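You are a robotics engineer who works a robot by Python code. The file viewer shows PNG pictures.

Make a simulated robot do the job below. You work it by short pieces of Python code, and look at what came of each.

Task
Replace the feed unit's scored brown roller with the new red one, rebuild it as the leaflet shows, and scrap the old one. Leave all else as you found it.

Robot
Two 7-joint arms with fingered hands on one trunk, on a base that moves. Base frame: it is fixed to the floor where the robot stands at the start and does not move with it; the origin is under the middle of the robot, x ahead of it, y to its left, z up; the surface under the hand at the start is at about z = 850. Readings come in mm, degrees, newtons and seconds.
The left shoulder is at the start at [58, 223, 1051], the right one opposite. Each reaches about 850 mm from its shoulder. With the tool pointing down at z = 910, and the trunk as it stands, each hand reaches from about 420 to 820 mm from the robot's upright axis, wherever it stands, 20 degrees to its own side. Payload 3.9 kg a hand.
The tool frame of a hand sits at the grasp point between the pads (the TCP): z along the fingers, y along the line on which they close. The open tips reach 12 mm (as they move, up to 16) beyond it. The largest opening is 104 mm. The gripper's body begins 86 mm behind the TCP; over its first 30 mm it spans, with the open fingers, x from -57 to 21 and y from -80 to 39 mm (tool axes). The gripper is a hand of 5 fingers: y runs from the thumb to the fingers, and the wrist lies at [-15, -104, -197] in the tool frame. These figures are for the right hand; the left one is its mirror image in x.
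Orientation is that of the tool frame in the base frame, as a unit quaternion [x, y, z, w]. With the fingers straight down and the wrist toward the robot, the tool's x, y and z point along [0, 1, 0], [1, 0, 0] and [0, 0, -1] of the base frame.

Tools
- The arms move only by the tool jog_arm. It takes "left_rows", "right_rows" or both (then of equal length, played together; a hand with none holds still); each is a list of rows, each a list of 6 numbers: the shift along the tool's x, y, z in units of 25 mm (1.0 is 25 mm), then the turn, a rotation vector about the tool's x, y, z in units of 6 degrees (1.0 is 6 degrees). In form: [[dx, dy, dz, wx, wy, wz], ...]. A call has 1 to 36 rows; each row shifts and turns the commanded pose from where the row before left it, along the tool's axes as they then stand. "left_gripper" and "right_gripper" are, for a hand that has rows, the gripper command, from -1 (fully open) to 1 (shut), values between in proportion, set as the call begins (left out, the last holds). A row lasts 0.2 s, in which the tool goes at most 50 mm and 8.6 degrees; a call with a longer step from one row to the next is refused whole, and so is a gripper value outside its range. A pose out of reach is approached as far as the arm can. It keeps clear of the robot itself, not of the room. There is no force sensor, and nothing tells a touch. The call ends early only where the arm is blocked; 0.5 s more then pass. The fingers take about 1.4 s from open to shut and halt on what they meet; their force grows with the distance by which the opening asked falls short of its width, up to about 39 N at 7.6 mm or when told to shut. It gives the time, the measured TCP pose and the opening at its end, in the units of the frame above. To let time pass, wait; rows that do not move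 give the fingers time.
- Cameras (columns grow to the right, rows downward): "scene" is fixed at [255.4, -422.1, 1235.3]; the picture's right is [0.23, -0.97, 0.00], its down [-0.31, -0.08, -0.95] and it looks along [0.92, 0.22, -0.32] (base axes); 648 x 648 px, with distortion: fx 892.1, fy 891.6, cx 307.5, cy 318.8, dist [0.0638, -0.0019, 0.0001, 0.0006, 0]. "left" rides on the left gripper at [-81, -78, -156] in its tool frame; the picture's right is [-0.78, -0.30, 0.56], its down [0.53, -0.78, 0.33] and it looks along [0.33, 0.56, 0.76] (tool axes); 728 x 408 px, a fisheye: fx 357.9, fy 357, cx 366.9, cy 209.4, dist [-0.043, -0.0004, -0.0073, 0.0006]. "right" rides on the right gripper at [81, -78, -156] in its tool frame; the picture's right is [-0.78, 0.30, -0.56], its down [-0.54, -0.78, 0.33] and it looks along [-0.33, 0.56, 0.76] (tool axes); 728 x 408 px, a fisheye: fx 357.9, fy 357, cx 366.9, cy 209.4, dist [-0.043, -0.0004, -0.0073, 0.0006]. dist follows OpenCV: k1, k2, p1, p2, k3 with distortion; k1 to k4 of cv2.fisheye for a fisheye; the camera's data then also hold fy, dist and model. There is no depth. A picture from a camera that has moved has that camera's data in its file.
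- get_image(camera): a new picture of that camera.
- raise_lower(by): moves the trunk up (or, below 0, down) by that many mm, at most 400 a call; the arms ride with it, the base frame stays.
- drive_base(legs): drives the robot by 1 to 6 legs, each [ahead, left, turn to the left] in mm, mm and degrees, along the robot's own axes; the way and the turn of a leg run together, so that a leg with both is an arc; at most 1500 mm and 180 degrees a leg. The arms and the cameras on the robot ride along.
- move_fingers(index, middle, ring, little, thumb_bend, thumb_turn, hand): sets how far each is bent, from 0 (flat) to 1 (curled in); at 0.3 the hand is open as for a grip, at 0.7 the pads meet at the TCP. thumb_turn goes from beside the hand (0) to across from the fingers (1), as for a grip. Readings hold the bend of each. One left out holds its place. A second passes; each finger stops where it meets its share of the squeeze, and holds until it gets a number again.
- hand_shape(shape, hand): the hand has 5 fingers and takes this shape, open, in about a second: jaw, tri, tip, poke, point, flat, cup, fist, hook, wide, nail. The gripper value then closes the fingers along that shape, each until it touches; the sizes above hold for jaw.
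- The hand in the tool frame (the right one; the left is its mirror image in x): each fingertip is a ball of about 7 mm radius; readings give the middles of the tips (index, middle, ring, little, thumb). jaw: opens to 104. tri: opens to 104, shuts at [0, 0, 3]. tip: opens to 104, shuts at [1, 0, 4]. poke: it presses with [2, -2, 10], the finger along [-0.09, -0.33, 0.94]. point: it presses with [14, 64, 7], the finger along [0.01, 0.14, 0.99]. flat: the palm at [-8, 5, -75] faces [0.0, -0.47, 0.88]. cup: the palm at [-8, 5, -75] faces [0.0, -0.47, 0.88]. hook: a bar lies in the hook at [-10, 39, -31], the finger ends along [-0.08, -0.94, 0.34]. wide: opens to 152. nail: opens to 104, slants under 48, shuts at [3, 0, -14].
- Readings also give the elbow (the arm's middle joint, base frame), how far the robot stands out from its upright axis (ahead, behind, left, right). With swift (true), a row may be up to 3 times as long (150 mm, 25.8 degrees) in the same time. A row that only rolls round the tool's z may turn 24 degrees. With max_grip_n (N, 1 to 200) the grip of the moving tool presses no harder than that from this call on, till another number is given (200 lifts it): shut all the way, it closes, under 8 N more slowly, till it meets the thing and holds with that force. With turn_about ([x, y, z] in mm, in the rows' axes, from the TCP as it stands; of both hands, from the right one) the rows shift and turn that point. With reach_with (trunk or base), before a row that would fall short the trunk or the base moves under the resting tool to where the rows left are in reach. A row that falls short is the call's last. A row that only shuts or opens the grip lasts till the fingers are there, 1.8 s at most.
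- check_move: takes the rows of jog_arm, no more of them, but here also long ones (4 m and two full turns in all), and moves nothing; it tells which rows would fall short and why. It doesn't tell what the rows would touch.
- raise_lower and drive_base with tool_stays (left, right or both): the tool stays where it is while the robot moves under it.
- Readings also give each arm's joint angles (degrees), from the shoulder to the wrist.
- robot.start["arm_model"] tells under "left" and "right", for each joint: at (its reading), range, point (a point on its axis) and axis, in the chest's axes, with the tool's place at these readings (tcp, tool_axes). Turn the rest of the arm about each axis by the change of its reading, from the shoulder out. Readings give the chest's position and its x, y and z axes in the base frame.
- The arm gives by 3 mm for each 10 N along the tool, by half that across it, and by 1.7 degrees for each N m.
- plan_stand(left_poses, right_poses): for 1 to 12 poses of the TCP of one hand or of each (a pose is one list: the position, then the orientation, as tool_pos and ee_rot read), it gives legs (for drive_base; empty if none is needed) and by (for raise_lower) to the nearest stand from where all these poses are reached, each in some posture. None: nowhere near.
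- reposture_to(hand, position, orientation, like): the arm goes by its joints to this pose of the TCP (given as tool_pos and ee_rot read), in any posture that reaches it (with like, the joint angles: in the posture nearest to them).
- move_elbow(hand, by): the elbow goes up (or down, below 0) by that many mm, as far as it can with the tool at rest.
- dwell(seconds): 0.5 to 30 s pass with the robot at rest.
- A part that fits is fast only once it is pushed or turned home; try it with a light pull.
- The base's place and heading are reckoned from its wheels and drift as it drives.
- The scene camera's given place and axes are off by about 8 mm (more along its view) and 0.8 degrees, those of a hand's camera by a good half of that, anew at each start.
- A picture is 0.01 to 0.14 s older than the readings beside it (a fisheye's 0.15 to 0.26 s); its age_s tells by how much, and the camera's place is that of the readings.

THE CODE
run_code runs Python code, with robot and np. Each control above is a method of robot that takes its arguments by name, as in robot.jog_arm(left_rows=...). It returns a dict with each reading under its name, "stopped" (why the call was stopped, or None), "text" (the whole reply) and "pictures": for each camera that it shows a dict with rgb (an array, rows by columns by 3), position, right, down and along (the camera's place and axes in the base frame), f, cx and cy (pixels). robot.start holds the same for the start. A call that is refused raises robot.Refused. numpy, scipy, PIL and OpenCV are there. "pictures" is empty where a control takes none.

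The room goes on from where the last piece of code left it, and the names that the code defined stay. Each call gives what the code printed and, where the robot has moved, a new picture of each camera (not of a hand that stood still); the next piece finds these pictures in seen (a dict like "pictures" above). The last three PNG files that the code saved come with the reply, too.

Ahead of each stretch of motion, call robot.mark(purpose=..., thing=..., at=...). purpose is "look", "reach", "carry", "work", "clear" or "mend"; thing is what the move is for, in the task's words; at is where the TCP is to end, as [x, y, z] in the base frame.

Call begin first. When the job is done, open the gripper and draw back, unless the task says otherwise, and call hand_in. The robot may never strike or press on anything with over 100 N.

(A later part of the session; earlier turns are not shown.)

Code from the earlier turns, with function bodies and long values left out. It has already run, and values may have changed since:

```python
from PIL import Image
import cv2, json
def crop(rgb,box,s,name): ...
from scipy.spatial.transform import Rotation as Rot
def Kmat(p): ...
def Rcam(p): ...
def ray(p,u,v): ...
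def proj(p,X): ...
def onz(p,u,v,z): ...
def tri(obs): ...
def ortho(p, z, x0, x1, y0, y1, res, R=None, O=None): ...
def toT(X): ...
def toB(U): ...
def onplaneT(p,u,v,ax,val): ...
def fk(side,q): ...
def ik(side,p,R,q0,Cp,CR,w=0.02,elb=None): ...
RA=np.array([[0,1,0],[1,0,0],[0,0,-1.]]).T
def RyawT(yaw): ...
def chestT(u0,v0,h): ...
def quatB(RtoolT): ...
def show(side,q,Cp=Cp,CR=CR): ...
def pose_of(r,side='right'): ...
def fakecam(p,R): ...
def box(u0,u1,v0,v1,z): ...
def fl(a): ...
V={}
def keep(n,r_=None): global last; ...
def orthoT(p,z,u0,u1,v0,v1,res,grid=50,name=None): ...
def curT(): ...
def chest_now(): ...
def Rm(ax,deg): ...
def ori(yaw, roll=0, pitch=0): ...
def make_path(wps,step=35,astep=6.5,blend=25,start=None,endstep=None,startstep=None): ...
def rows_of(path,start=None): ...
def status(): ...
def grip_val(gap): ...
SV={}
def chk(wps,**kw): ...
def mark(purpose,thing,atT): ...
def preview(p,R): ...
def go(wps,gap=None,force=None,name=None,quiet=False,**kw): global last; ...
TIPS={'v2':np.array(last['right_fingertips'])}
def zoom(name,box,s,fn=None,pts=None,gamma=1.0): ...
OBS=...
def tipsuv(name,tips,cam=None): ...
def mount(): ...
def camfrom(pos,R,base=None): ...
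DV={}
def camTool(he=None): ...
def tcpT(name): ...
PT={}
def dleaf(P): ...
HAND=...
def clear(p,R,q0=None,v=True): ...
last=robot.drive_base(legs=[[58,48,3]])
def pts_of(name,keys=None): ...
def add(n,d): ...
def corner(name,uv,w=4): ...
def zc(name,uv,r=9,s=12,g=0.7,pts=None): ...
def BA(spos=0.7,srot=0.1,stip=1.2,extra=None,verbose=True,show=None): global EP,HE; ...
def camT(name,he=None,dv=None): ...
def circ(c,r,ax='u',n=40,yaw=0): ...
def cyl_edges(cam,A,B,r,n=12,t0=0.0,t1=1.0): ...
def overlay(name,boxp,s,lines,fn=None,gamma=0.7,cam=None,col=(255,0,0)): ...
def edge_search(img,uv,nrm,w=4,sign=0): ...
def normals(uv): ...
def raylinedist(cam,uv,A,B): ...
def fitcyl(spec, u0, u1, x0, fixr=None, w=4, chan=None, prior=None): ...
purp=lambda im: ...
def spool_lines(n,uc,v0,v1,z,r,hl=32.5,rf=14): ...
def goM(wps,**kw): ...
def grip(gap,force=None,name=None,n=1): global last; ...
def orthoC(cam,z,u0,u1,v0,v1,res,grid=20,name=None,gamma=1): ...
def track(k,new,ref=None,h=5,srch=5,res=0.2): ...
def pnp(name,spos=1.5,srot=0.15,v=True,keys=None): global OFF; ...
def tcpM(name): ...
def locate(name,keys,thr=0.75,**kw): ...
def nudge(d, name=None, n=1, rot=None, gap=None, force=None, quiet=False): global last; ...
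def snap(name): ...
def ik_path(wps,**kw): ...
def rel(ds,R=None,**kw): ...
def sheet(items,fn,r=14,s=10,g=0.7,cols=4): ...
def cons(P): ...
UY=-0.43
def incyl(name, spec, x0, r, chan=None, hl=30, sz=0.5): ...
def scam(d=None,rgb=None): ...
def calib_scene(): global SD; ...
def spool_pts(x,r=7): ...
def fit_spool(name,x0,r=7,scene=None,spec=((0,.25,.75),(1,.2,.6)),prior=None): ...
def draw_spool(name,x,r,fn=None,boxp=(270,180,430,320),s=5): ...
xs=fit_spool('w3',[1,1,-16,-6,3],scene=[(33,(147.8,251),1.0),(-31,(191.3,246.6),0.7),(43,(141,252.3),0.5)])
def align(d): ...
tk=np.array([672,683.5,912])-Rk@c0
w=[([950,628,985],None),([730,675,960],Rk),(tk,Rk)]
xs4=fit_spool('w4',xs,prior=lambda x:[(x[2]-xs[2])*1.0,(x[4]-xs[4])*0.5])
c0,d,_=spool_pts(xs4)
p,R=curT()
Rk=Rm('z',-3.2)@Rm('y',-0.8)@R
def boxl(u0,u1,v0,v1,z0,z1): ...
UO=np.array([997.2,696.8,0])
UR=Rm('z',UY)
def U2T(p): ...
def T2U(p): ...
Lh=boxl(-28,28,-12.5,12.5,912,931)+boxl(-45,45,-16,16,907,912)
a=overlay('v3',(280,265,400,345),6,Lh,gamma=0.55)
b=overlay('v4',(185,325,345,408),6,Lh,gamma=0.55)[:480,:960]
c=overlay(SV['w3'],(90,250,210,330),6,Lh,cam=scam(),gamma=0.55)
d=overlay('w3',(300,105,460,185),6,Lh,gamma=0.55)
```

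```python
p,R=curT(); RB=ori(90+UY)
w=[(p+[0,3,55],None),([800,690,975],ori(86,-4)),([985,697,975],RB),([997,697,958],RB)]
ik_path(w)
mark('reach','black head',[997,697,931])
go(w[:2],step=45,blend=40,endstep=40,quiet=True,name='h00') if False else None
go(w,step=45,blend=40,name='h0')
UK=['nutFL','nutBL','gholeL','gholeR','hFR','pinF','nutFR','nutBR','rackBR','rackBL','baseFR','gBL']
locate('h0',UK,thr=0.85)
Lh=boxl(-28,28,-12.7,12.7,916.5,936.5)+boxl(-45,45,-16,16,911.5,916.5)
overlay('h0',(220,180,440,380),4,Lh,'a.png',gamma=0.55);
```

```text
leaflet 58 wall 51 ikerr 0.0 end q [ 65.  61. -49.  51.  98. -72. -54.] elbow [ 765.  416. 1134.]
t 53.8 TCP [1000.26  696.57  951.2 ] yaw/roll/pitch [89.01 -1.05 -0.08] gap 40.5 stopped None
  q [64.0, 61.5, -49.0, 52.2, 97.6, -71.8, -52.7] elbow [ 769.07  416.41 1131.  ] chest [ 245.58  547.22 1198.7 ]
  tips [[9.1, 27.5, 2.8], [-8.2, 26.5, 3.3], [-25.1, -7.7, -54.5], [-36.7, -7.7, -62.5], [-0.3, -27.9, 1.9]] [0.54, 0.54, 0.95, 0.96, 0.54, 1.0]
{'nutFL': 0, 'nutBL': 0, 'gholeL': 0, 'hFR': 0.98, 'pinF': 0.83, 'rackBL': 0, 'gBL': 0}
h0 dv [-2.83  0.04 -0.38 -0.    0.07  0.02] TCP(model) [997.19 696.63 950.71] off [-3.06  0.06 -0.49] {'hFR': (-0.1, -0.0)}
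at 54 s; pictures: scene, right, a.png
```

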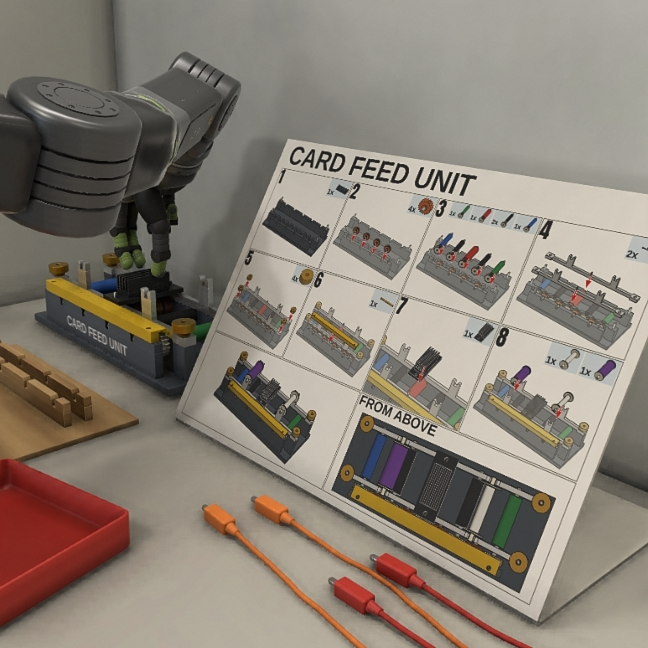

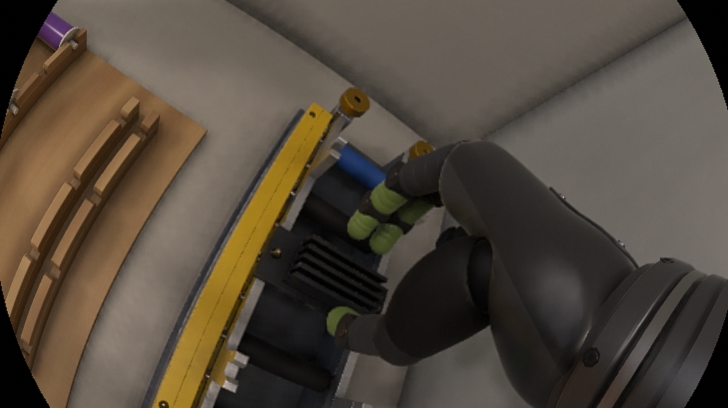

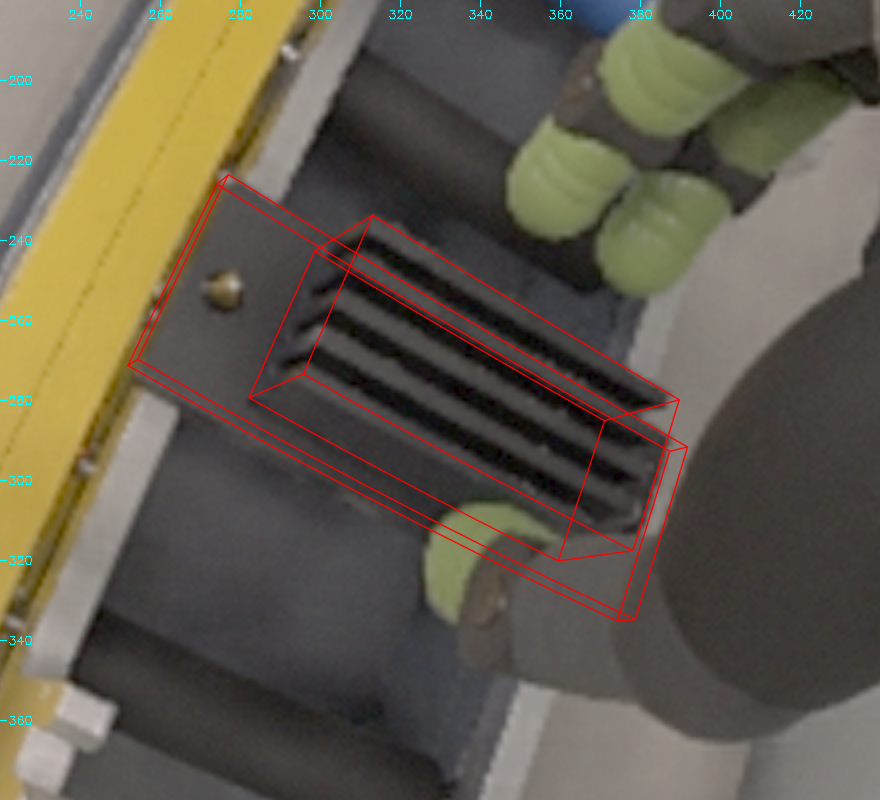

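```python
def locate(name,keys,thr=0.85,srch=5,**kw):
    out={}
    for it,sr in enumerate((12,3)):
        for k in keys:
            uv=proj(camT(name),PT[k])[0]
            OBS[k].pop(name,None)
            if not(8<uv[0]<720 and 8<uv[1]<400): continue
            uv,s=track(k,name,srch=sr,res=0.3 if it==0 else 0.2); out[k]=round(s,2)
            if s>thr: OBS[k][name]=uv
        if it==0: pnp(name,spos=4,srot=0.4,v=False)
    print(out); pnp(name,**{**dict(spos=3,srot=0.2),**kw})
DV.pop('h0'); locate('h0',UK); print(last['robot x, y, heading'],last['chest axes'],tcpT('h0')[0])
p,R=tcpM('h0'); print(Rot.from_matrix(R@RA.T).as_euler('zxy',degrees=True))
overlay('h0',(150,60,450,408),3,Lh+[PT[k][None] for k in PT],'a.png',gamma=0.55);
```

```text
{'nutFL': 0.96, 'nutBL': 0.37, 'gholeL': 0.94, 'hFR': 0.98, 'pinF': 0.83, 'rackBL': 0.96, 'gBL': 0.95}
h0 dv [-4.31 -2.61  7.21  0.13  0.05  0.18] TCP(model) [995.57 694.56 958.51] off [-4.68 -2.01  7.31] {'nutFL': (-0.5, -0.1), 'gholeL': (0.5, -0.1), 'rackBL': (0.4, -0.1), 'gBL': (-0.3, -0.2), 'hFR': (-0.0, 0.4)}
[538.3, 319.5, 19.5] [[0.9417, 0.3357, -0.0228], [-0.3357, 0.942, 0.0015], [0.022, 0.0062, 0.9997]] [999.82 696.51 951.63]
[89.19 -0.92 -0.04]
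at 54 s; pictures: a.png
```

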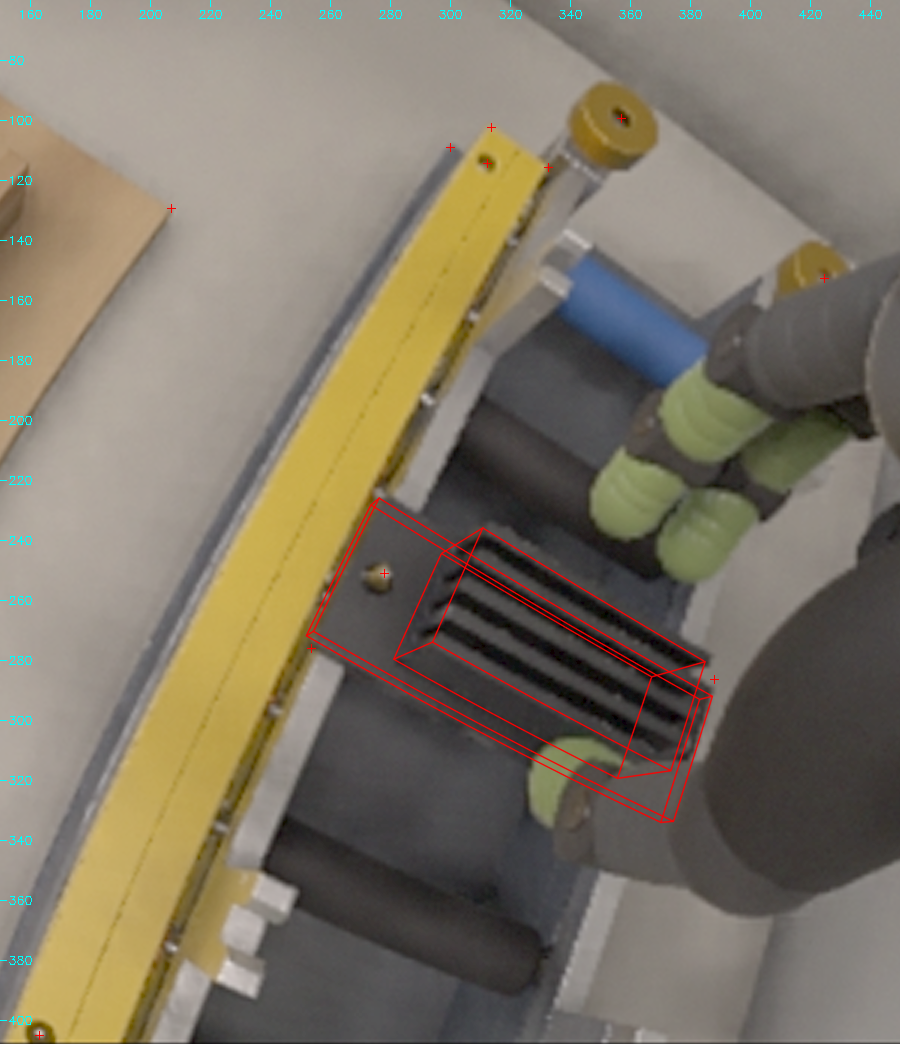

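```python
snap('h0b'); locate('h0b',UK); print(tcpT('h0b')[0])
g=robot.get_image(camera='scene')['pictures']['scene']; SV['h0']=g
p,R=tcpM('h0b'); p2,R2=curT(); T=np.array(last['right_fingertips'])[[0,1,4]]
im=overlay(g,(90,200,200,310),8,[(t@R.T+p)[None] for t in T]+Lh,cam=scam(),gamma=0.6)
for t in T: 
    uv=(proj(scam(),t@R2.T+p2)[0]-[90,200])*8; cv2.drawMarker(im,(int(uv[0]),int(uv[1])),(0,255,255),cv2.MARKER_TILTED_CROSS,9,1)
Image.fromarray(im).save('a.png')
c,r_=chest_now(); a,b,_,_=fk('right',last['right_joint angles']); print('fk',r_@a+c)
```

```text
{'nutFL': 1.0, 'nutBL': 0.39, 'gholeL': 1.0, 'hFR': 1.0, 'pinF': 0.83, 'rackBL': 1.0, 'gBL': 1.0}
h0b dv [-4.34 -2.63  7.22  0.13  0.05  0.18] TCP(model) [995.56 694.54 958.53] off [-4.7  -2.03  7.33] {'nutFL': (-0.5, -0.1), 'gholeL': (0.5, -0.1), 'rackBL': (0.4, -0.1), 'gBL': (-0.3, -0.2), 'hFR': (-0.0, 0.4)}
[999.82 696.51 951.63]
fk [1000.09  692.95  952.23]
at 54 s; pictures: a.png
```

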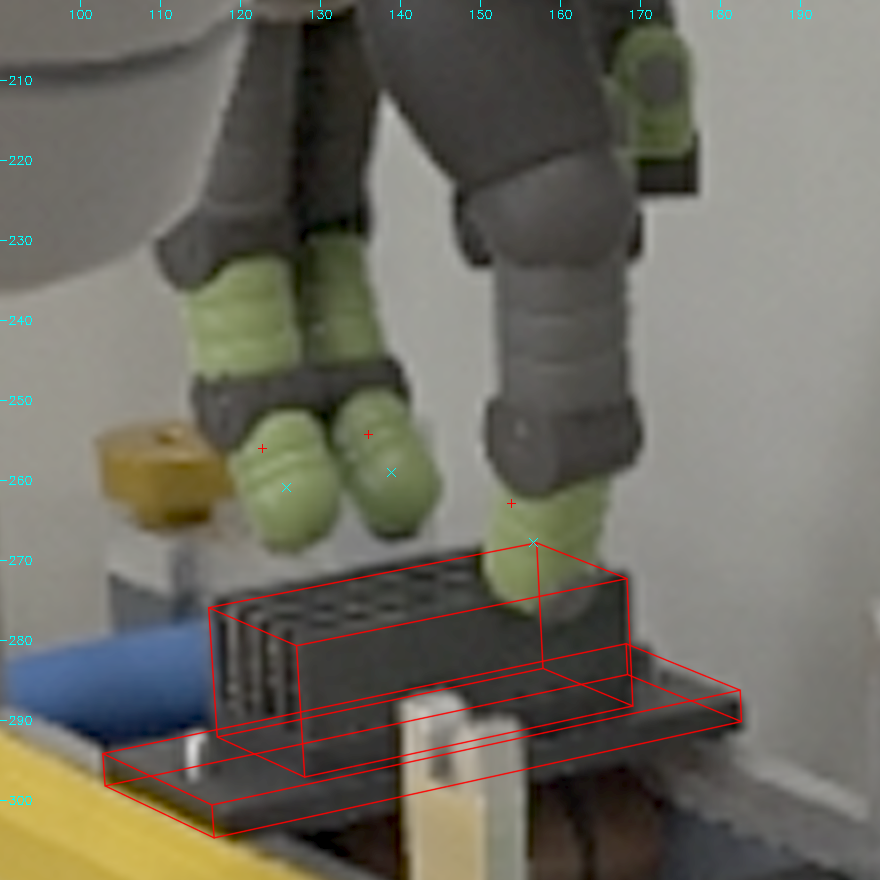

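```python
def gray(n): return cv2.cvtColor(V[n][0]['rgb'],cv2.COLOR_RGB2GRAY).astype(np.float32)
for a in ('v1','v4','w1','w6'):
    out=[]
    for (x0,y0,x1,y1) in [(575,340,610,375),(440,135,480,175),(640,255,690,290),(0,20,70,90)]:
        T=gray(a)[y0:y1,x0:x1]; I=gray('h0b')[max(y0-10,0):y1+10,max(x0-10,0):x1+10]; m=cv2.matchTemplate(I,T,cv2.TM_CCOEFF_NORMED); i,j=np.unravel_index(m.argmax(),m.shape)
        out.append((int(j-(10 if x0>=10 else x0)),int(i-10),round(float(m.max()),2)))
    print(a,out)
print({k:V['h0b'][0][k] for k in ('f','cx','cy','fy','dist')})
c=camT('h0b',None,np.zeros(6))
overlay('h0b',(150,60,450,408),3,Lh+[PT[k][None] for k in PT],'a.png',gamma=0.55,cam=c)
print(proj(camTool(),TIPS['h0b'][[0,1,4]]))
pnp('h0b',spos=1,srot=2)
```

```text
v1 [(0, 0, 0.55), (0, 0, 0.96), (0, 0, 0.92), (0, 0, 0.88)]
v4 [(0, 0, 0.99), (0, 0, 0.96), (0, 0, 1.0), (0, 0, 0.88)]
w1 [(0, 0, 0.78), (0, 0, 0.8), (0, 0, 1.0), (0, 0, 0.74)]
w6 [(0, 1, 0.76), (0, 0, 0.93), (0, 0, 0.99), (0, 0, 0.84)]
{'f': 357.9, 'cx': 366.9, 'cy': 209.4, 'fy': 357.0, 'dist': array([-0.04, -0.  , -0.01,  0.  ])}
[[359.06 224.37]
 [381.4  241.45]
 [341.94 320.9 ]]
h0b dv [-1.02 -5.42  1.99  1.25  0.56  0.62] TCP(model) [996.91 695.37 954.09] off [-3.35 -1.2   2.89] {'nutFL': (-0.1, -0.0), 'gholeL': (0.8, -0.4), 'rackBL': (-0.2, 0.5), 'gBL': (0.1, -0.3), 'hFR': (-0.5, 0.3)}
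at 54 s; pictures: a.png
```

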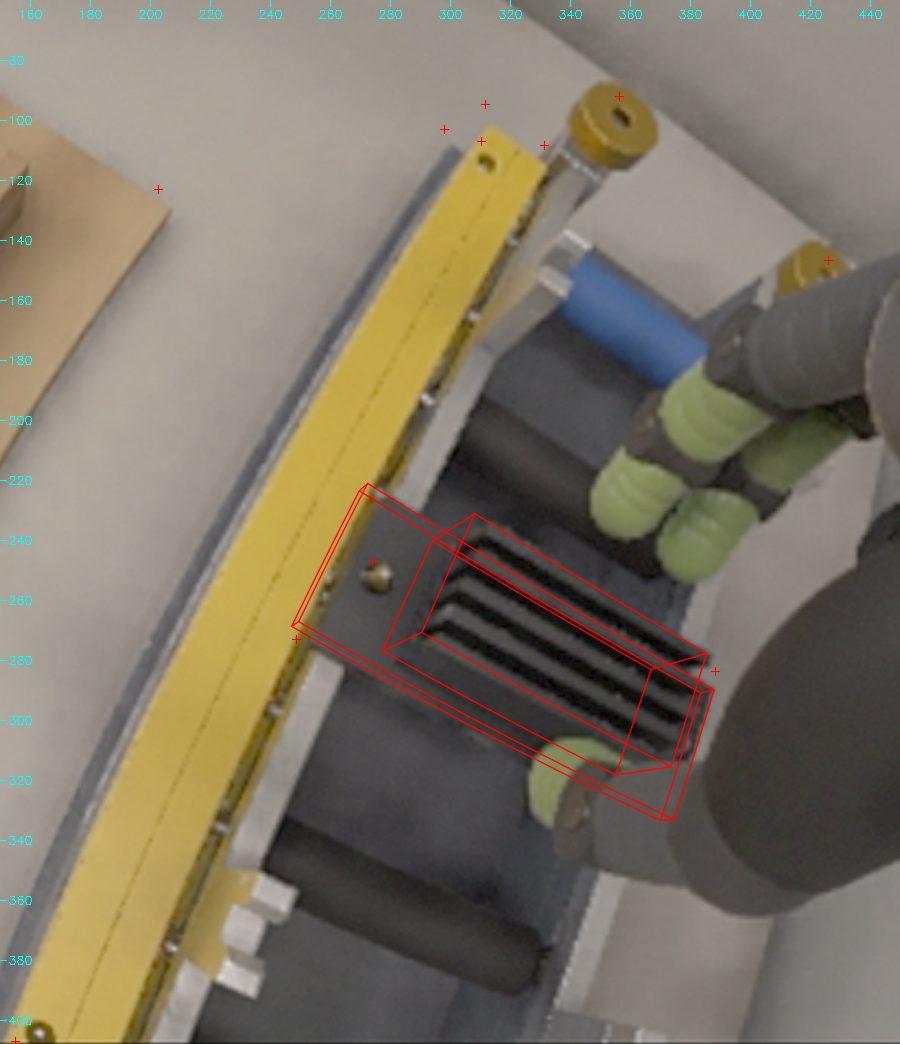

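```python
for k in OBS: OBS[k].pop('h0',None); OBS[k].pop('h0b',None)
CMD=[curT()[0],curT()[1]]
def snap(name):
    g=robot.get_image(camera='right'); V[name]=(g['pictures']['right'],pose_of(last)); TIPS[name]=np.array(last['right_fingertips']); DV.pop(name,None)
    SV[name]=robot.get_image(camera='scene')['pictures']['scene']; CM[name]=(CMD[0].copy(),CMD[1].copy())
    return V[name][0]
CM={}
def run(path,gap=None,force=None,name=None,rest=None,quiet=False,pre=0):
    global last
    rows=[[0.]*6]*pre+rows_of(path,start=CMD)
    rows+=[[0.]*6]*((2 if name else 0) if rest is None else rest)
    assert 0<len(rows)<=36,len(rows)
    a={}
    if gap is not None: a['right_gripper']=grip_val(gap)
    if force is not None: a['max_grip_n']=force
    last=robot.jog_arm(right_rows=rows,**a)
    if path: CMD[0],CMD[1]=path[-1][0].copy(),path[-1][1].copy()
    if last['stopped']:
        print('STOPPED',last['text']); CMD[0],CMD[1]=curT()
    if name: snap(name)
    if not quiet: status(); print('  read-cmd',curT()[0]-CMD[0],np.degrees(Rot.from_matrix(curT()[1]@CMD[1].T).as_rotvec()))
    return last
def go(wps,gap=None,force=None,name=None,rest=None,quiet=False,pre=0,**kw):
    return run(make_path(wps,start=CMD,**kw),gap,force,name,rest,quiet,pre)
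def rel(ds,R=None,**kw): return go([(CMD[0]+np.array(d,float),R) for d in ds],**kw)
def nudge(d,rot=None,n=1,**kw):
    rv=np.zeros(3) if rot is None else np.radians(rot)
    return run([(CMD[0]+np.array(d,float)*k/n,Rot.from_rotvec(rv*k/n).as_matrix()@CMD[1]) for k in range(1,n+1)],**kw)
def grip(gap,force=None,name=None,n=1): return run([],gap,force,name,rest=n)
def eul(R): return Rot.from_matrix(R@RA.T).as_euler('zxy',degrees=True)
def where(name):
    p,R=tcpM(name); print(name,'true',p,eul(R),'true-cmd',p-CM[name][0],np.degrees(Rot.from_matrix(R@CM[name][1].T).as_rotvec())); return p,R
th_=U2T([0,0.6,931.5])
go([(th_+[0,0,10],RB),(th_,RB)],step=12,blend=5,name='h1')
locate('h1',UK); where('h1')
overlay('h1',(220,180,440,380),4,Lh,'a.png',gamma=0.55);
```

```text
t 55.1 TCP [995.76 696.72 932.3 ] yaw/roll/pitch [89.62  0.08  0.14] gap 40.5 stopped None
  q [60.7, 61.5, -48.1, 52.5, 99.4, -69.3, -54.6] elbow [ 766.58  414.91 1125.1 ] chest [ 245.41  547.11 1198.7 ]
  tips [[9.1, 27.5, 2.8], [-8.2, 26.5, 3.3], [-25.1, -7.7, -54.5], [-36.7, -7.7, -62.5], [-0.3, -27.9, 1.9]] [0.54, 0.54, 0.95, 0.96, 0.54, 1.0]
  read-cmd [-1.45 -0.68  0.8 ] [0.08 0.14 0.05]
{'nutFL': 0.98, 'nutBL': 0.81, 'gholeL': 0.98, 'hFR': 0.97, 'pinF': 0.82, 'rackBL': 0.98, 'gBL': 0.94}
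h1 dv [ 1.62 -1.32  0.27  0.06 -0.14  0.06] TCP(model) [997.66 695.65 932.84] off [ 1.91 -1.07  0.54] {'nutFL': (-0.4, -0.0), 'gholeL': (0.4, -0.2), 'rackBL': (0.4, 0.2), 'gBL': (-0.2, -0.2), 'hFR': (-0.1, 0.2)}
h1 true [997.66 695.65 932.84] [89.69  0.14  0.01] true-cmd [ 0.46 -1.75  1.34] [0.14 0.01 0.12]
at 55 s; pictures: scene, right, a.png
```

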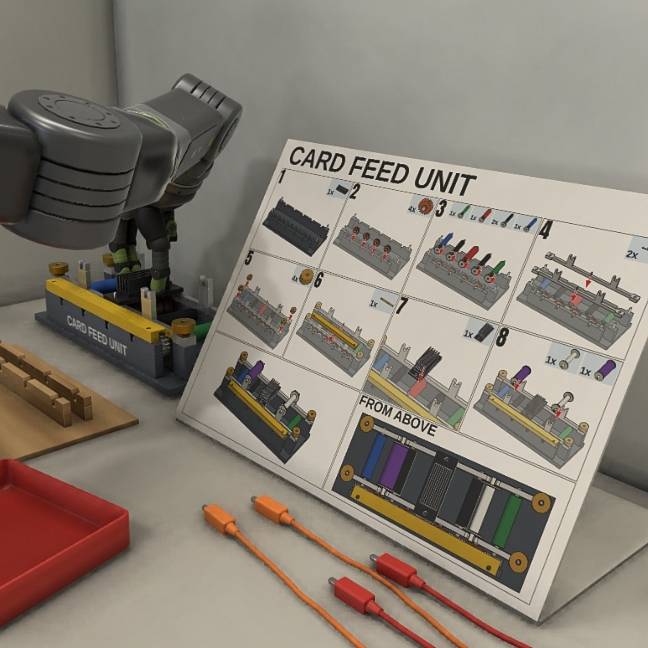

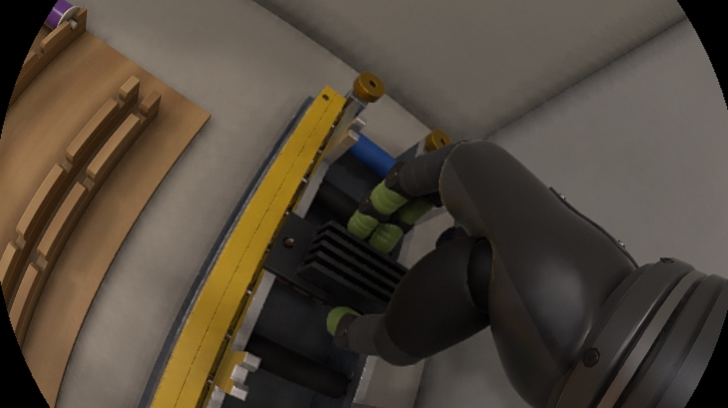

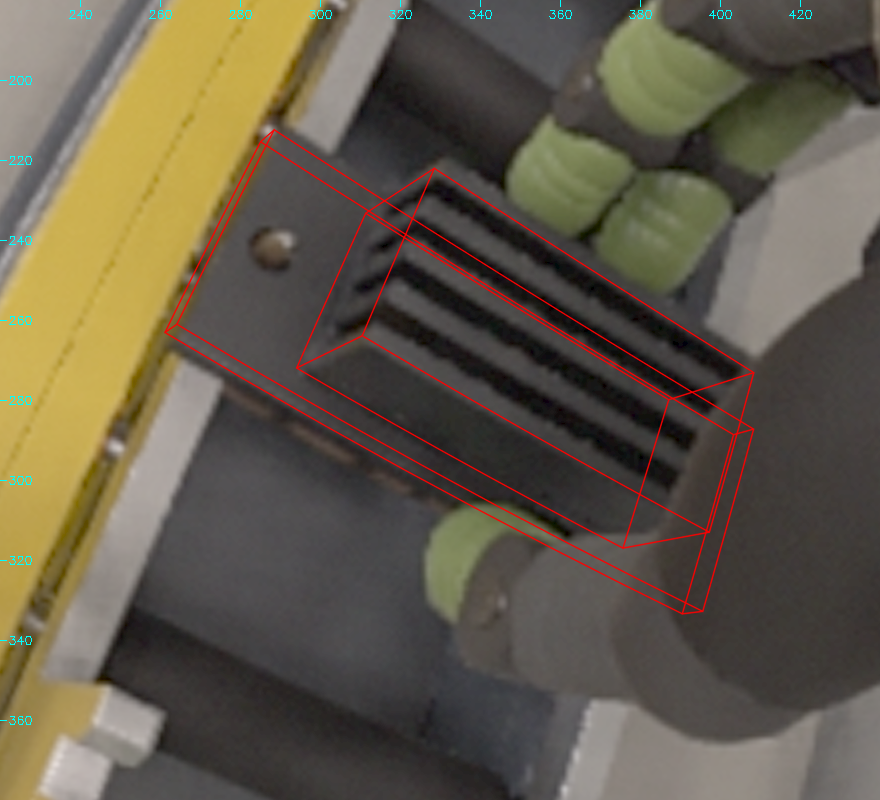

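```python
nudge([-0.3,1.5,-1.2],quiet=True,gap=30)
grip(0,force=20,name='h2'); locate('h2',UK); where('h2')
mark('carry','black head',[997,697,960])
rel([[0,0,28]],step=7,name='h3'); locate('h3',UK); where('h3')
Image.fromarray(np.hstack([zoom(n,(240,180,420,350),4,gamma=0.55) for n in ('h2','h3')])).save('a.png')
zoom(SV['h3'],(80,220,220,340),7,'b.png',gamma=0.55);
```

```text
t 56.8 TCP [996.83 697.11 931.7 ] yaw/roll/pitch [89.73  0.08  0.14] gap 23.3 stopped None
  q [60.6, 61.4, -48.1, 52.6, 99.3, -69.2, -54.5] elbow [ 765.3   413.42 1123.8 ] chest [ 245.47  547.03 1198.7 ]
  tips [[7.8, 18.9, 3.0], [-8.5, 17.5, 3.6], [-25.2, -6.5, -61.0], [-36.4, -7.9, -66.4], [0.5, -20.0, 3.3]] [0.62, 0.62, 0.99, 0.99, 0.61, 1.0]
  read-cmd [-0.07 -1.79  1.4 ] [0.08 0.14 0.16]
{'nutFL': 0.97, 'nutBL': 0.85, 'gholeL': 0.98, 'hFR': 0.99, 'pinF': 0.86, 'rackBL': 0.99, 'gBL': 0.99}
h2 dv [ 0.04 -0.76  0.17  0.04 -0.09 -0.02] TCP(model) [997.15 696.43 932.06] off [ 0.32 -0.67  0.36] {'nutFL': (-0.4, 0.1), 'gholeL': (0.3, -0.3), 'pinF': (0.4, -0.4), 'rackBL': (0.9, 0.1), 'gBL': (-0.3, -0.2), 'hFR': (-0.6, 1.0)}
h2 true [997.15 696.43 932.06] [89.71  0.12  0.05] true-cmd [ 0.24 -2.47  1.76] [0.12 0.05 0.14]
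t 58.5 TCP [995.52 697.41 959.5 ] yaw/roll/pitch [89.62  0.08  0.14] gap 23.1 stopped None
  q [63.3, 62.2, -47.6, 54.2, 98.0, -72.0, -52.1] elbow [ 767.44  414.54 1131.4 ] chest [ 245.55  547.08 1198.7 ]
  tips [[7.8, 18.9, 3.0], [-8.5, 17.5, 3.6], [-24.7, -4.7, -65.5], [-37.6, -4.5, -71.4], [-0.1, -18.8, 1.4]] [0.62, 0.62, 1.0, 1.0, 0.6, 1.0]
  read-cmd [-1.38 -1.49  1.2 ] [0.08 0.14 0.05]
{'nutFL': 0.96, 'nutBL': 0.4, 'gholeL': 0.97, 'hFR': 0, 'pinF': 0, 'rackBL': 0.95, 'gBL': 0.98}
h3 dv [ 0.99  2.02 -2.06 -0.01 -0.05  0.02] TCP(model) [996.61 699.43 957.5 ] off [ 1.09  2.02 -2.  ] {'nutFL': (-0.0, -0.1), 'gholeL': (0.3, -0.2), 'rackBL': (0.1, 0.1), 'gBL': (-0.3, 0.1)}
h3 true [996.61 699.43 957.5 ] [89.65  0.06  0.09] true-cmd [-0.29  0.53 -0.8 ] [0.06 0.09 0.08]
at 59 s; pictures: scene, right, a.png, b.png
```

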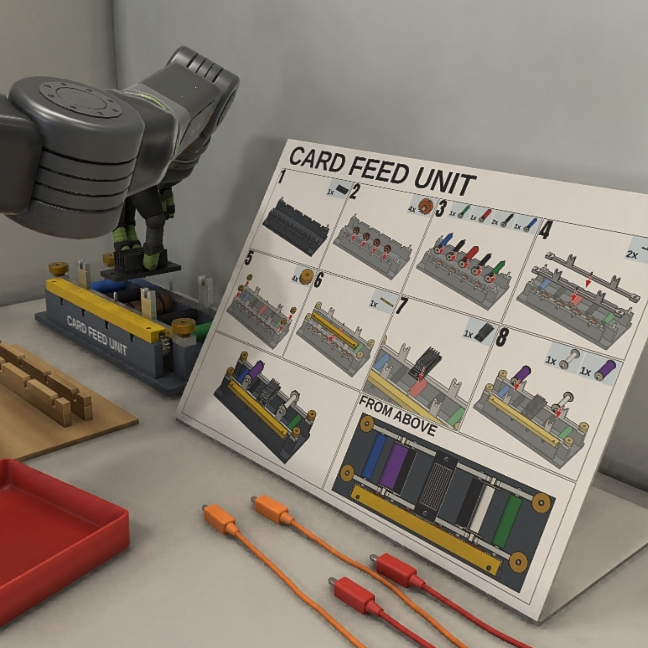

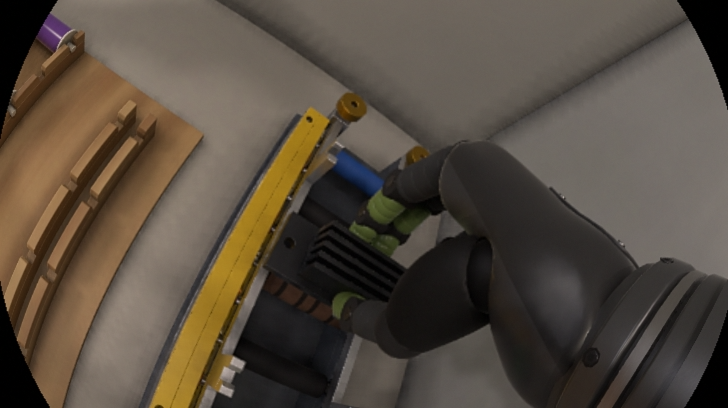

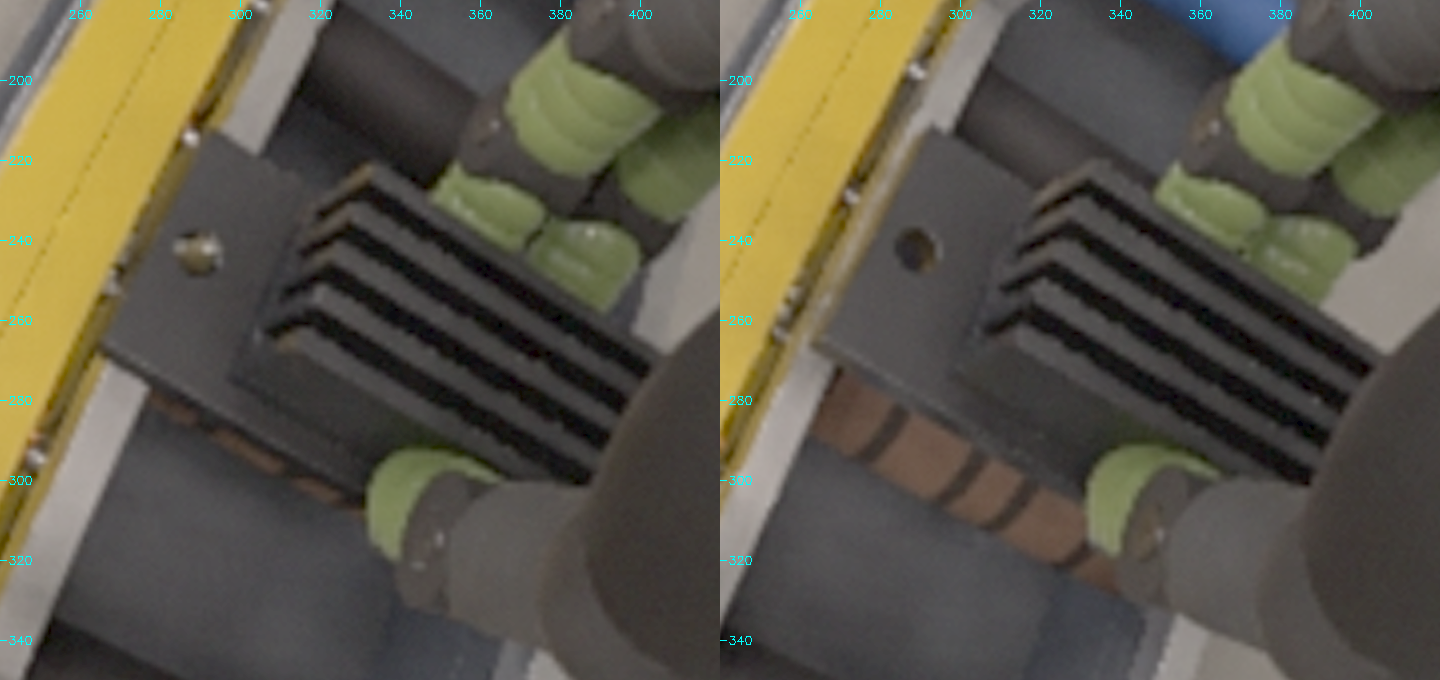

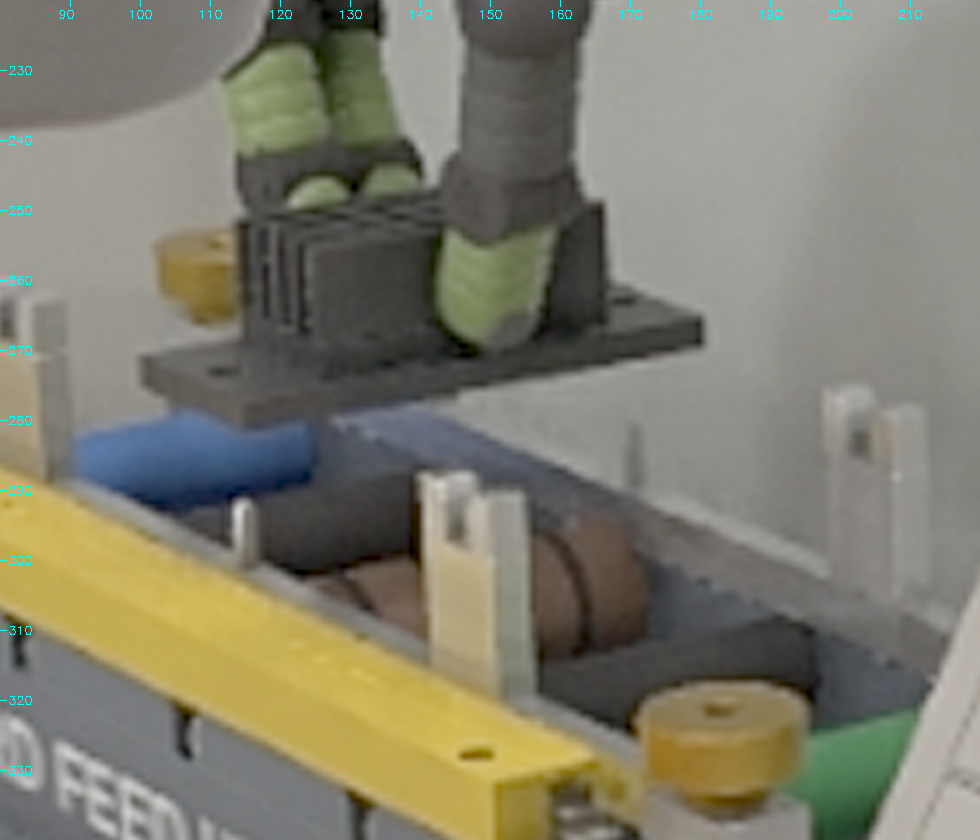

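```python
for k in ('hFR','pinF'): OBS[k].pop('h3',None)
HP=np.array([665,852,871.5])
w=[([975,700,985],None),([760,850,950],None),(HP+[0,0,40],None),(HP,None)]
ik_path(w)
mark('carry','black head',HP)
go(w,step=42,blend=35,endstep=4,name='h4')
zoom('h4',(240,180,420,350),4,'a.png',gamma=0.55);
```

```text
leaflet 66 wall 40 ikerr 0.0 end q [ 50.  50. -61. 109.  53. -58.  19.] elbow [ 746.  452. 1058.]
t 61.6 TCP [662.21 849.94 874.  ] yaw/roll/pitch [89.73  0.08  0.14] gap 22.7 stopped None
  q [51.5, 51.4, -62.9, 110.8, 53.3, -58.0, 21.1] elbow [ 747.17  451.12 1065.4 ] chest [ 244.27  548.75 1198.2 ]
  tips [[7.8, 18.9, 3.0], [-9.4, 18.0, 3.7], [-24.8, -3.8, -65.6], [-37.6, -4.5, -71.4], [-0.1, -18.8, 1.4]] [0.62, 0.62, 1.0, 1.0, 0.6, 1.0]
  read-cmd [-2.79 -2.06  2.5 ] [0.08 0.14 0.16]
at 62 s; pictures: scene, right, a.png
```

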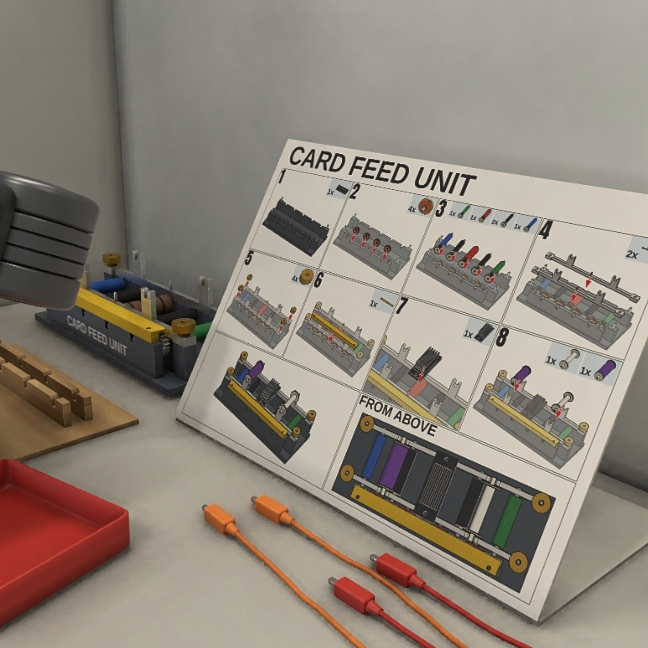

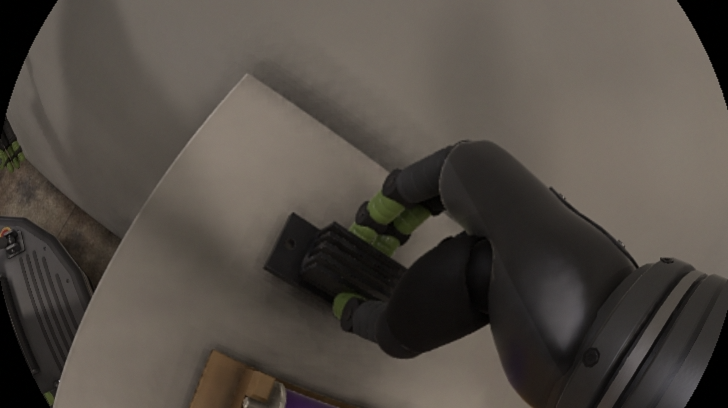

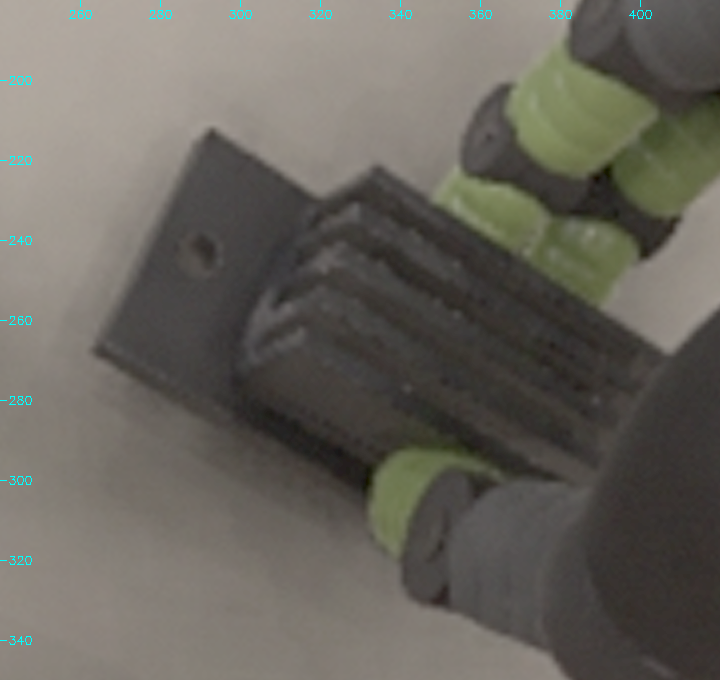

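```python
mark('clear','black head',HP+[0,0,50])
nudge([0,0,-1],quiet=True)
grip(42,name='h5')
def onU(cam,u,v,ax,val):
    d=ray(cam,u,v)@UR; o=T2U(cam['position']); return o+d*(val-o[ax])/d[ax]
cs=scam()
print({k:T2U(PT[k]).round(1).tolist() for k in PT})
print('pin base/top',onU(cs,114.8,301.3,1,0),onU(cs,114.8,291,1,0))
for n,uv in [('gFR top',(150.6,331.7)),('gFR bottom',(150.8,343)),('leg rear bottom',(158.6,341)),('plate rear top',(165.3,327.8)),('plate rear bottom',(165.3,330.6))]: print(n,onU(cs,*uv,1,-124.7))
for n,uv in [('block corner top',(183.5,338.6)),('block corner bottom',(183.8,347.3)),('block rear top',(195.3,336)),('block rear bottom',(195.6,344.3))]: print(n,onU(cs,*uv,1,-153))
Lg=boxl(-66,-46.5,-124.7,124.7,910.3,913.5)+boxl(-66,-56,-124.7,124.7,901,913.5)+boxl(-41.7,-34.7,-137,137,901,910.5)+boxl(-46,-30,-153,-137,901,910.5)+boxl(-41.7,-34.7,-85,-65,910.5,941.5)
overlay(SV['h3'],(105,275,215,365),9,Lg,'a.png',cam=cs,gamma=0.7)
overlay('w2',(190,180,340,380),5,Lg,'b.png',gamma=0.7);
```

```text
t 63.8 TCP [661.95 848.91 875.3 ] yaw/roll/pitch [89.62  0.11  0.03] gap 42.8 stopped None
  q [51.5, 51.5, -62.9, 110.7, 53.4, -57.9, 21.0] elbow [ 747.91  452.86 1062.9 ] chest [ 244.19  548.69 1198.2 ]
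  tips [[8.2, 27.3, 3.5], [-9.6, 27.9, 3.1], [-25.3, -6.1, -57.2], [-36.1, -9.3, -63.0], [0.0, -29.7, 3.3]] [0.54, 0.54, 0.96, 0.97, 0.53, 1.0]
  read-cmd [-3.05 -3.09  4.8 ] [0.11 0.03 0.05]
{'nutFL': [-38.0, 145.3, 924.4], 'nutBL': [37.8, 145.3, 924.5], 'gholeL': [-61.1, 112.3, 913.4], 'gholeR': [-61.1, -112.3, 913.6], 'pinF': [-38.3, 0.1, 921.8], 'baseFL': [-68.7, 160.2, 859.1], 'gBR': [-47.0, -124.8, 913.6], 'gFR': [-66.8, -124.6, 913.2], 'rackBL': [-127.3, 85.2, 854.4], 'rackBR': [-122.7, -191.0, 854.4], 'gFL': [-65.4, 124.0, 913.4], 'gBL': [-46.7, 124.2, 913.6], 'hFR': [-43.0, -17.7, 911.4], 'finBL': [40.4, 17.2, 922.4], 'nutFR': [-38.0, -145.2, 924.5], 'baseFR': [-69.8, -159.7, 858.9], 'nutBR': [38.2, -145.5, 924.5]}
pin base/top [-38.59   0.   910.3 ] [-37.7    0.   922.78]
gFR top [ -65.97 -124.7   913.32]
gFR bottom [ -66.45 -124.7   900.71]
leg rear bottom [ -56.89 -124.7   900.69]
plate rear top [ -47.91 -124.7   913.59]
plate rear bottom [ -48.07 -124.7   910.45]
block corner top [ -43.72 -153.    908.36]
block corner bottom [ -43.78 -153.    898.6 ]
block rear top [ -28.94 -153.    907.82]
block rear bottom [ -28.93 -153.    898.41]
at 64 s; pictures: scene, right, a.png, b.png
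```

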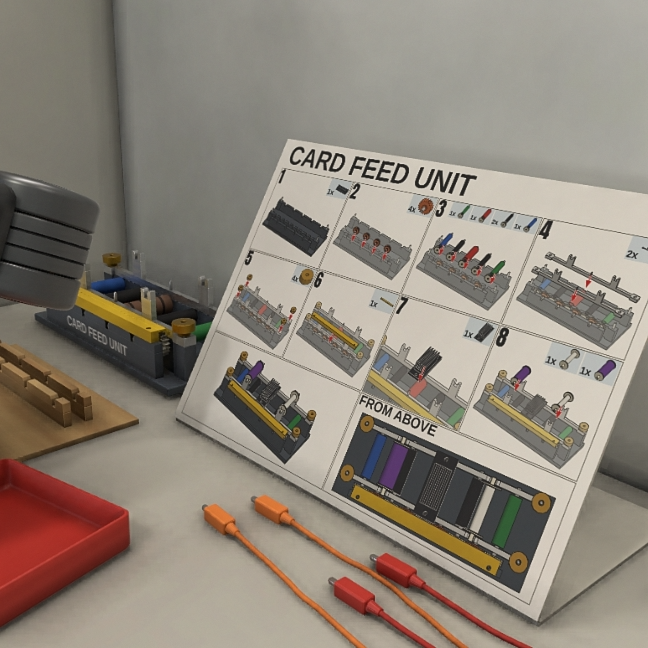

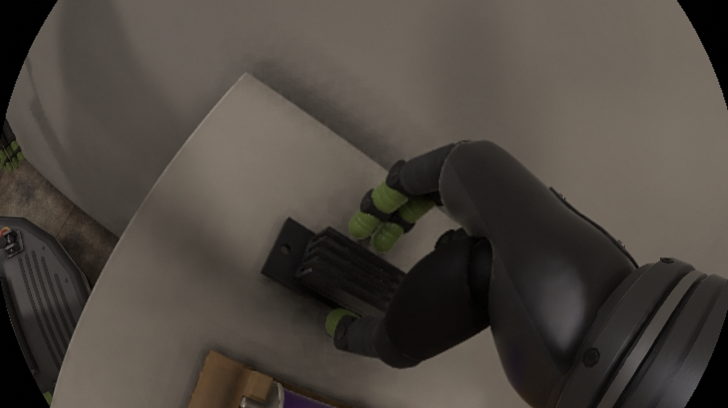

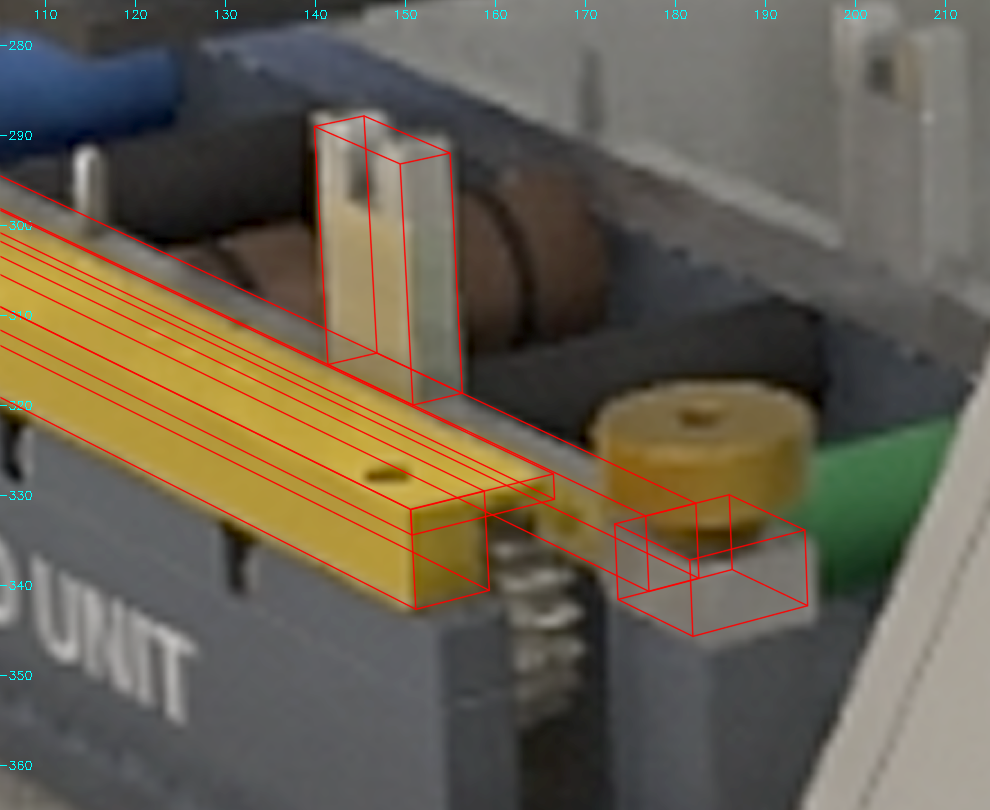

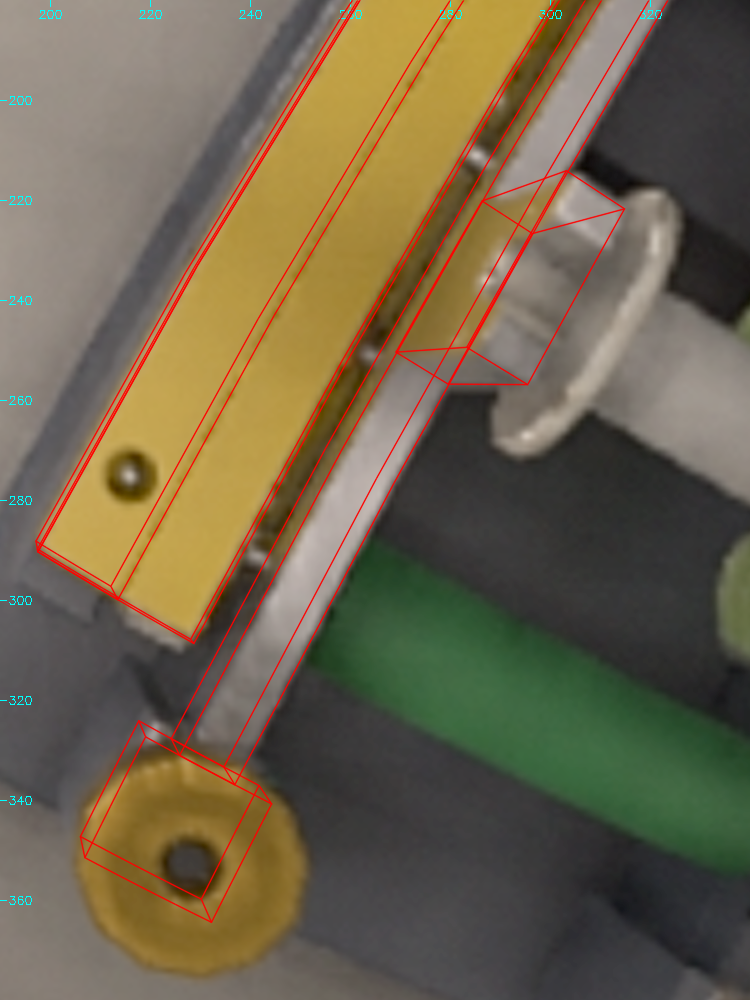

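```python
def ik_path(wps,**kw):
    q=last['right_joint angles']; c,r_=chest_now(); worst=[1e9,1e9,0]; path=make_path(wps,start=CMD,**kw); Q=[]
    for p,R in path:
        q,e,pts=ik('right',p,R,q,c,r_); H=HAND[:,:3]@R.T+p; fa=np.linspace(pts[3],pts[5],10); Q.append(q)
        worst=[min(worst[0],(dleaf(H)-HAND[:,3]).min(),(dleaf(fa)-np.linspace(68,50,10)).min()),min(worst[1],(1112-H[:,0]-HAND[:,3]).min(),(955-H[:,1]-HAND[:,3]).min()),max(worst[2],e)]
    print(len(path),'rows; leaflet %.0f wall %.0f ikerr %.1f'%tuple(worst),'end q',q.round(0),'elbow',pts[3].round(0))
    return worst
def oriU(yaw,roll=0,pitch=0): return UR@ori(yaw,roll,pitch)
RG=oriU(0,0,-15); tg=U2T([-56.5,-20,913.5])-RG@[0,-0.8,3.2]; print(tg)
BI=np.array([-0.5,-1.2,0.8])   # true minus commanded, near the unit
w=[(CMD[0]+[0,0,55],None),([790,770,975],ori(55,0,-5)),(tg+[-12,0,60]-BI,RG),(tg+[0,0,24]-BI,RG)]
ik_path(w,step=45,blend=40,astep=8)
mark('reach','yellow guard',tg)
go(w,step=45,blend=40,astep=8,name='g0',gap=32,pre=0)
UK=['nutFL','nutBL','gholeL','gholeR','nutFR','nutBR','rackBR','rackBL','baseFR','baseFL','gBL']
locate('g0',UK,thr=0.8); where('g0')
overlay('g0',(60,40,560,408),2.5,Lg+[PT[k][None] for k in UK],'a.png',gamma=0.7);
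```

```text
[940.5  677.23 916.8 ]
16 rows; leaflet 137 wall 45 ikerr 0.0 end q [ 48.  68. -55. 105.  23. -87.  89.] elbow [ 753.  364. 1114.]
t 67.5 TCP [942.61 678.18 942.  ] yaw/roll/pitch [ -0.42  -0.01 -15.33] gap 31.2 stopped None
  q [48.5, 69.2, -54.6, 106.2, 22.7, -87.1, 89.5] elbow [ 755.29  364.85 1116.6 ] chest [ 244.66  547.31 1198.3 ]
  tips [[7.7, 22.6, 4.2], [-8.6, 22.9, 3.6], [-25.4, -6.7, -55.6], [-35.6, -7.5, -62.4], [0.2, -22.9, 3.4]] [0.57, 0.58, 0.95, 0.96, 0.58, 1.0]
  read-cmd [ 1.61 -0.25  2.  ] [ 0.1  -0.33  0.03]
{'nutFL': 0.92, 'nutBL': 0.91, 'gholeL': 0.85, 'gholeR': 0.81, 'nutFR': 0.74, 'nutBR': 0, 'rackBL': 0.86, 'baseFR': 0.94, 'baseFL': 0.97, 'gBL': 0.9}
g0 dv [-0.17 -1.18  2.43  0.29  0.09  0.17] TCP(model) [942.46 678.   943.84] off [-0.15 -0.18  1.84] {'nutFL': (0.1, 0.3), 'nutBL': (0.0, 0.2), 'gholeL': (-0.4, 0.4), 'gholeR': (-0.1, -0.6), 'baseFL': (-0.7, -1.7), 'rackBL': (0.7, 0.5), 'gBL': (0.2, -0.7), 'baseFR': (-0.1, 0.5)}
g0 true [942.46 678.   943.84] [ -0.33   0.32 -15.23] true-cmd [ 1.46 -0.43  3.84] [ 0.39 -0.23  0.19]
at 68 s; pictures: scene, right, a.png
```

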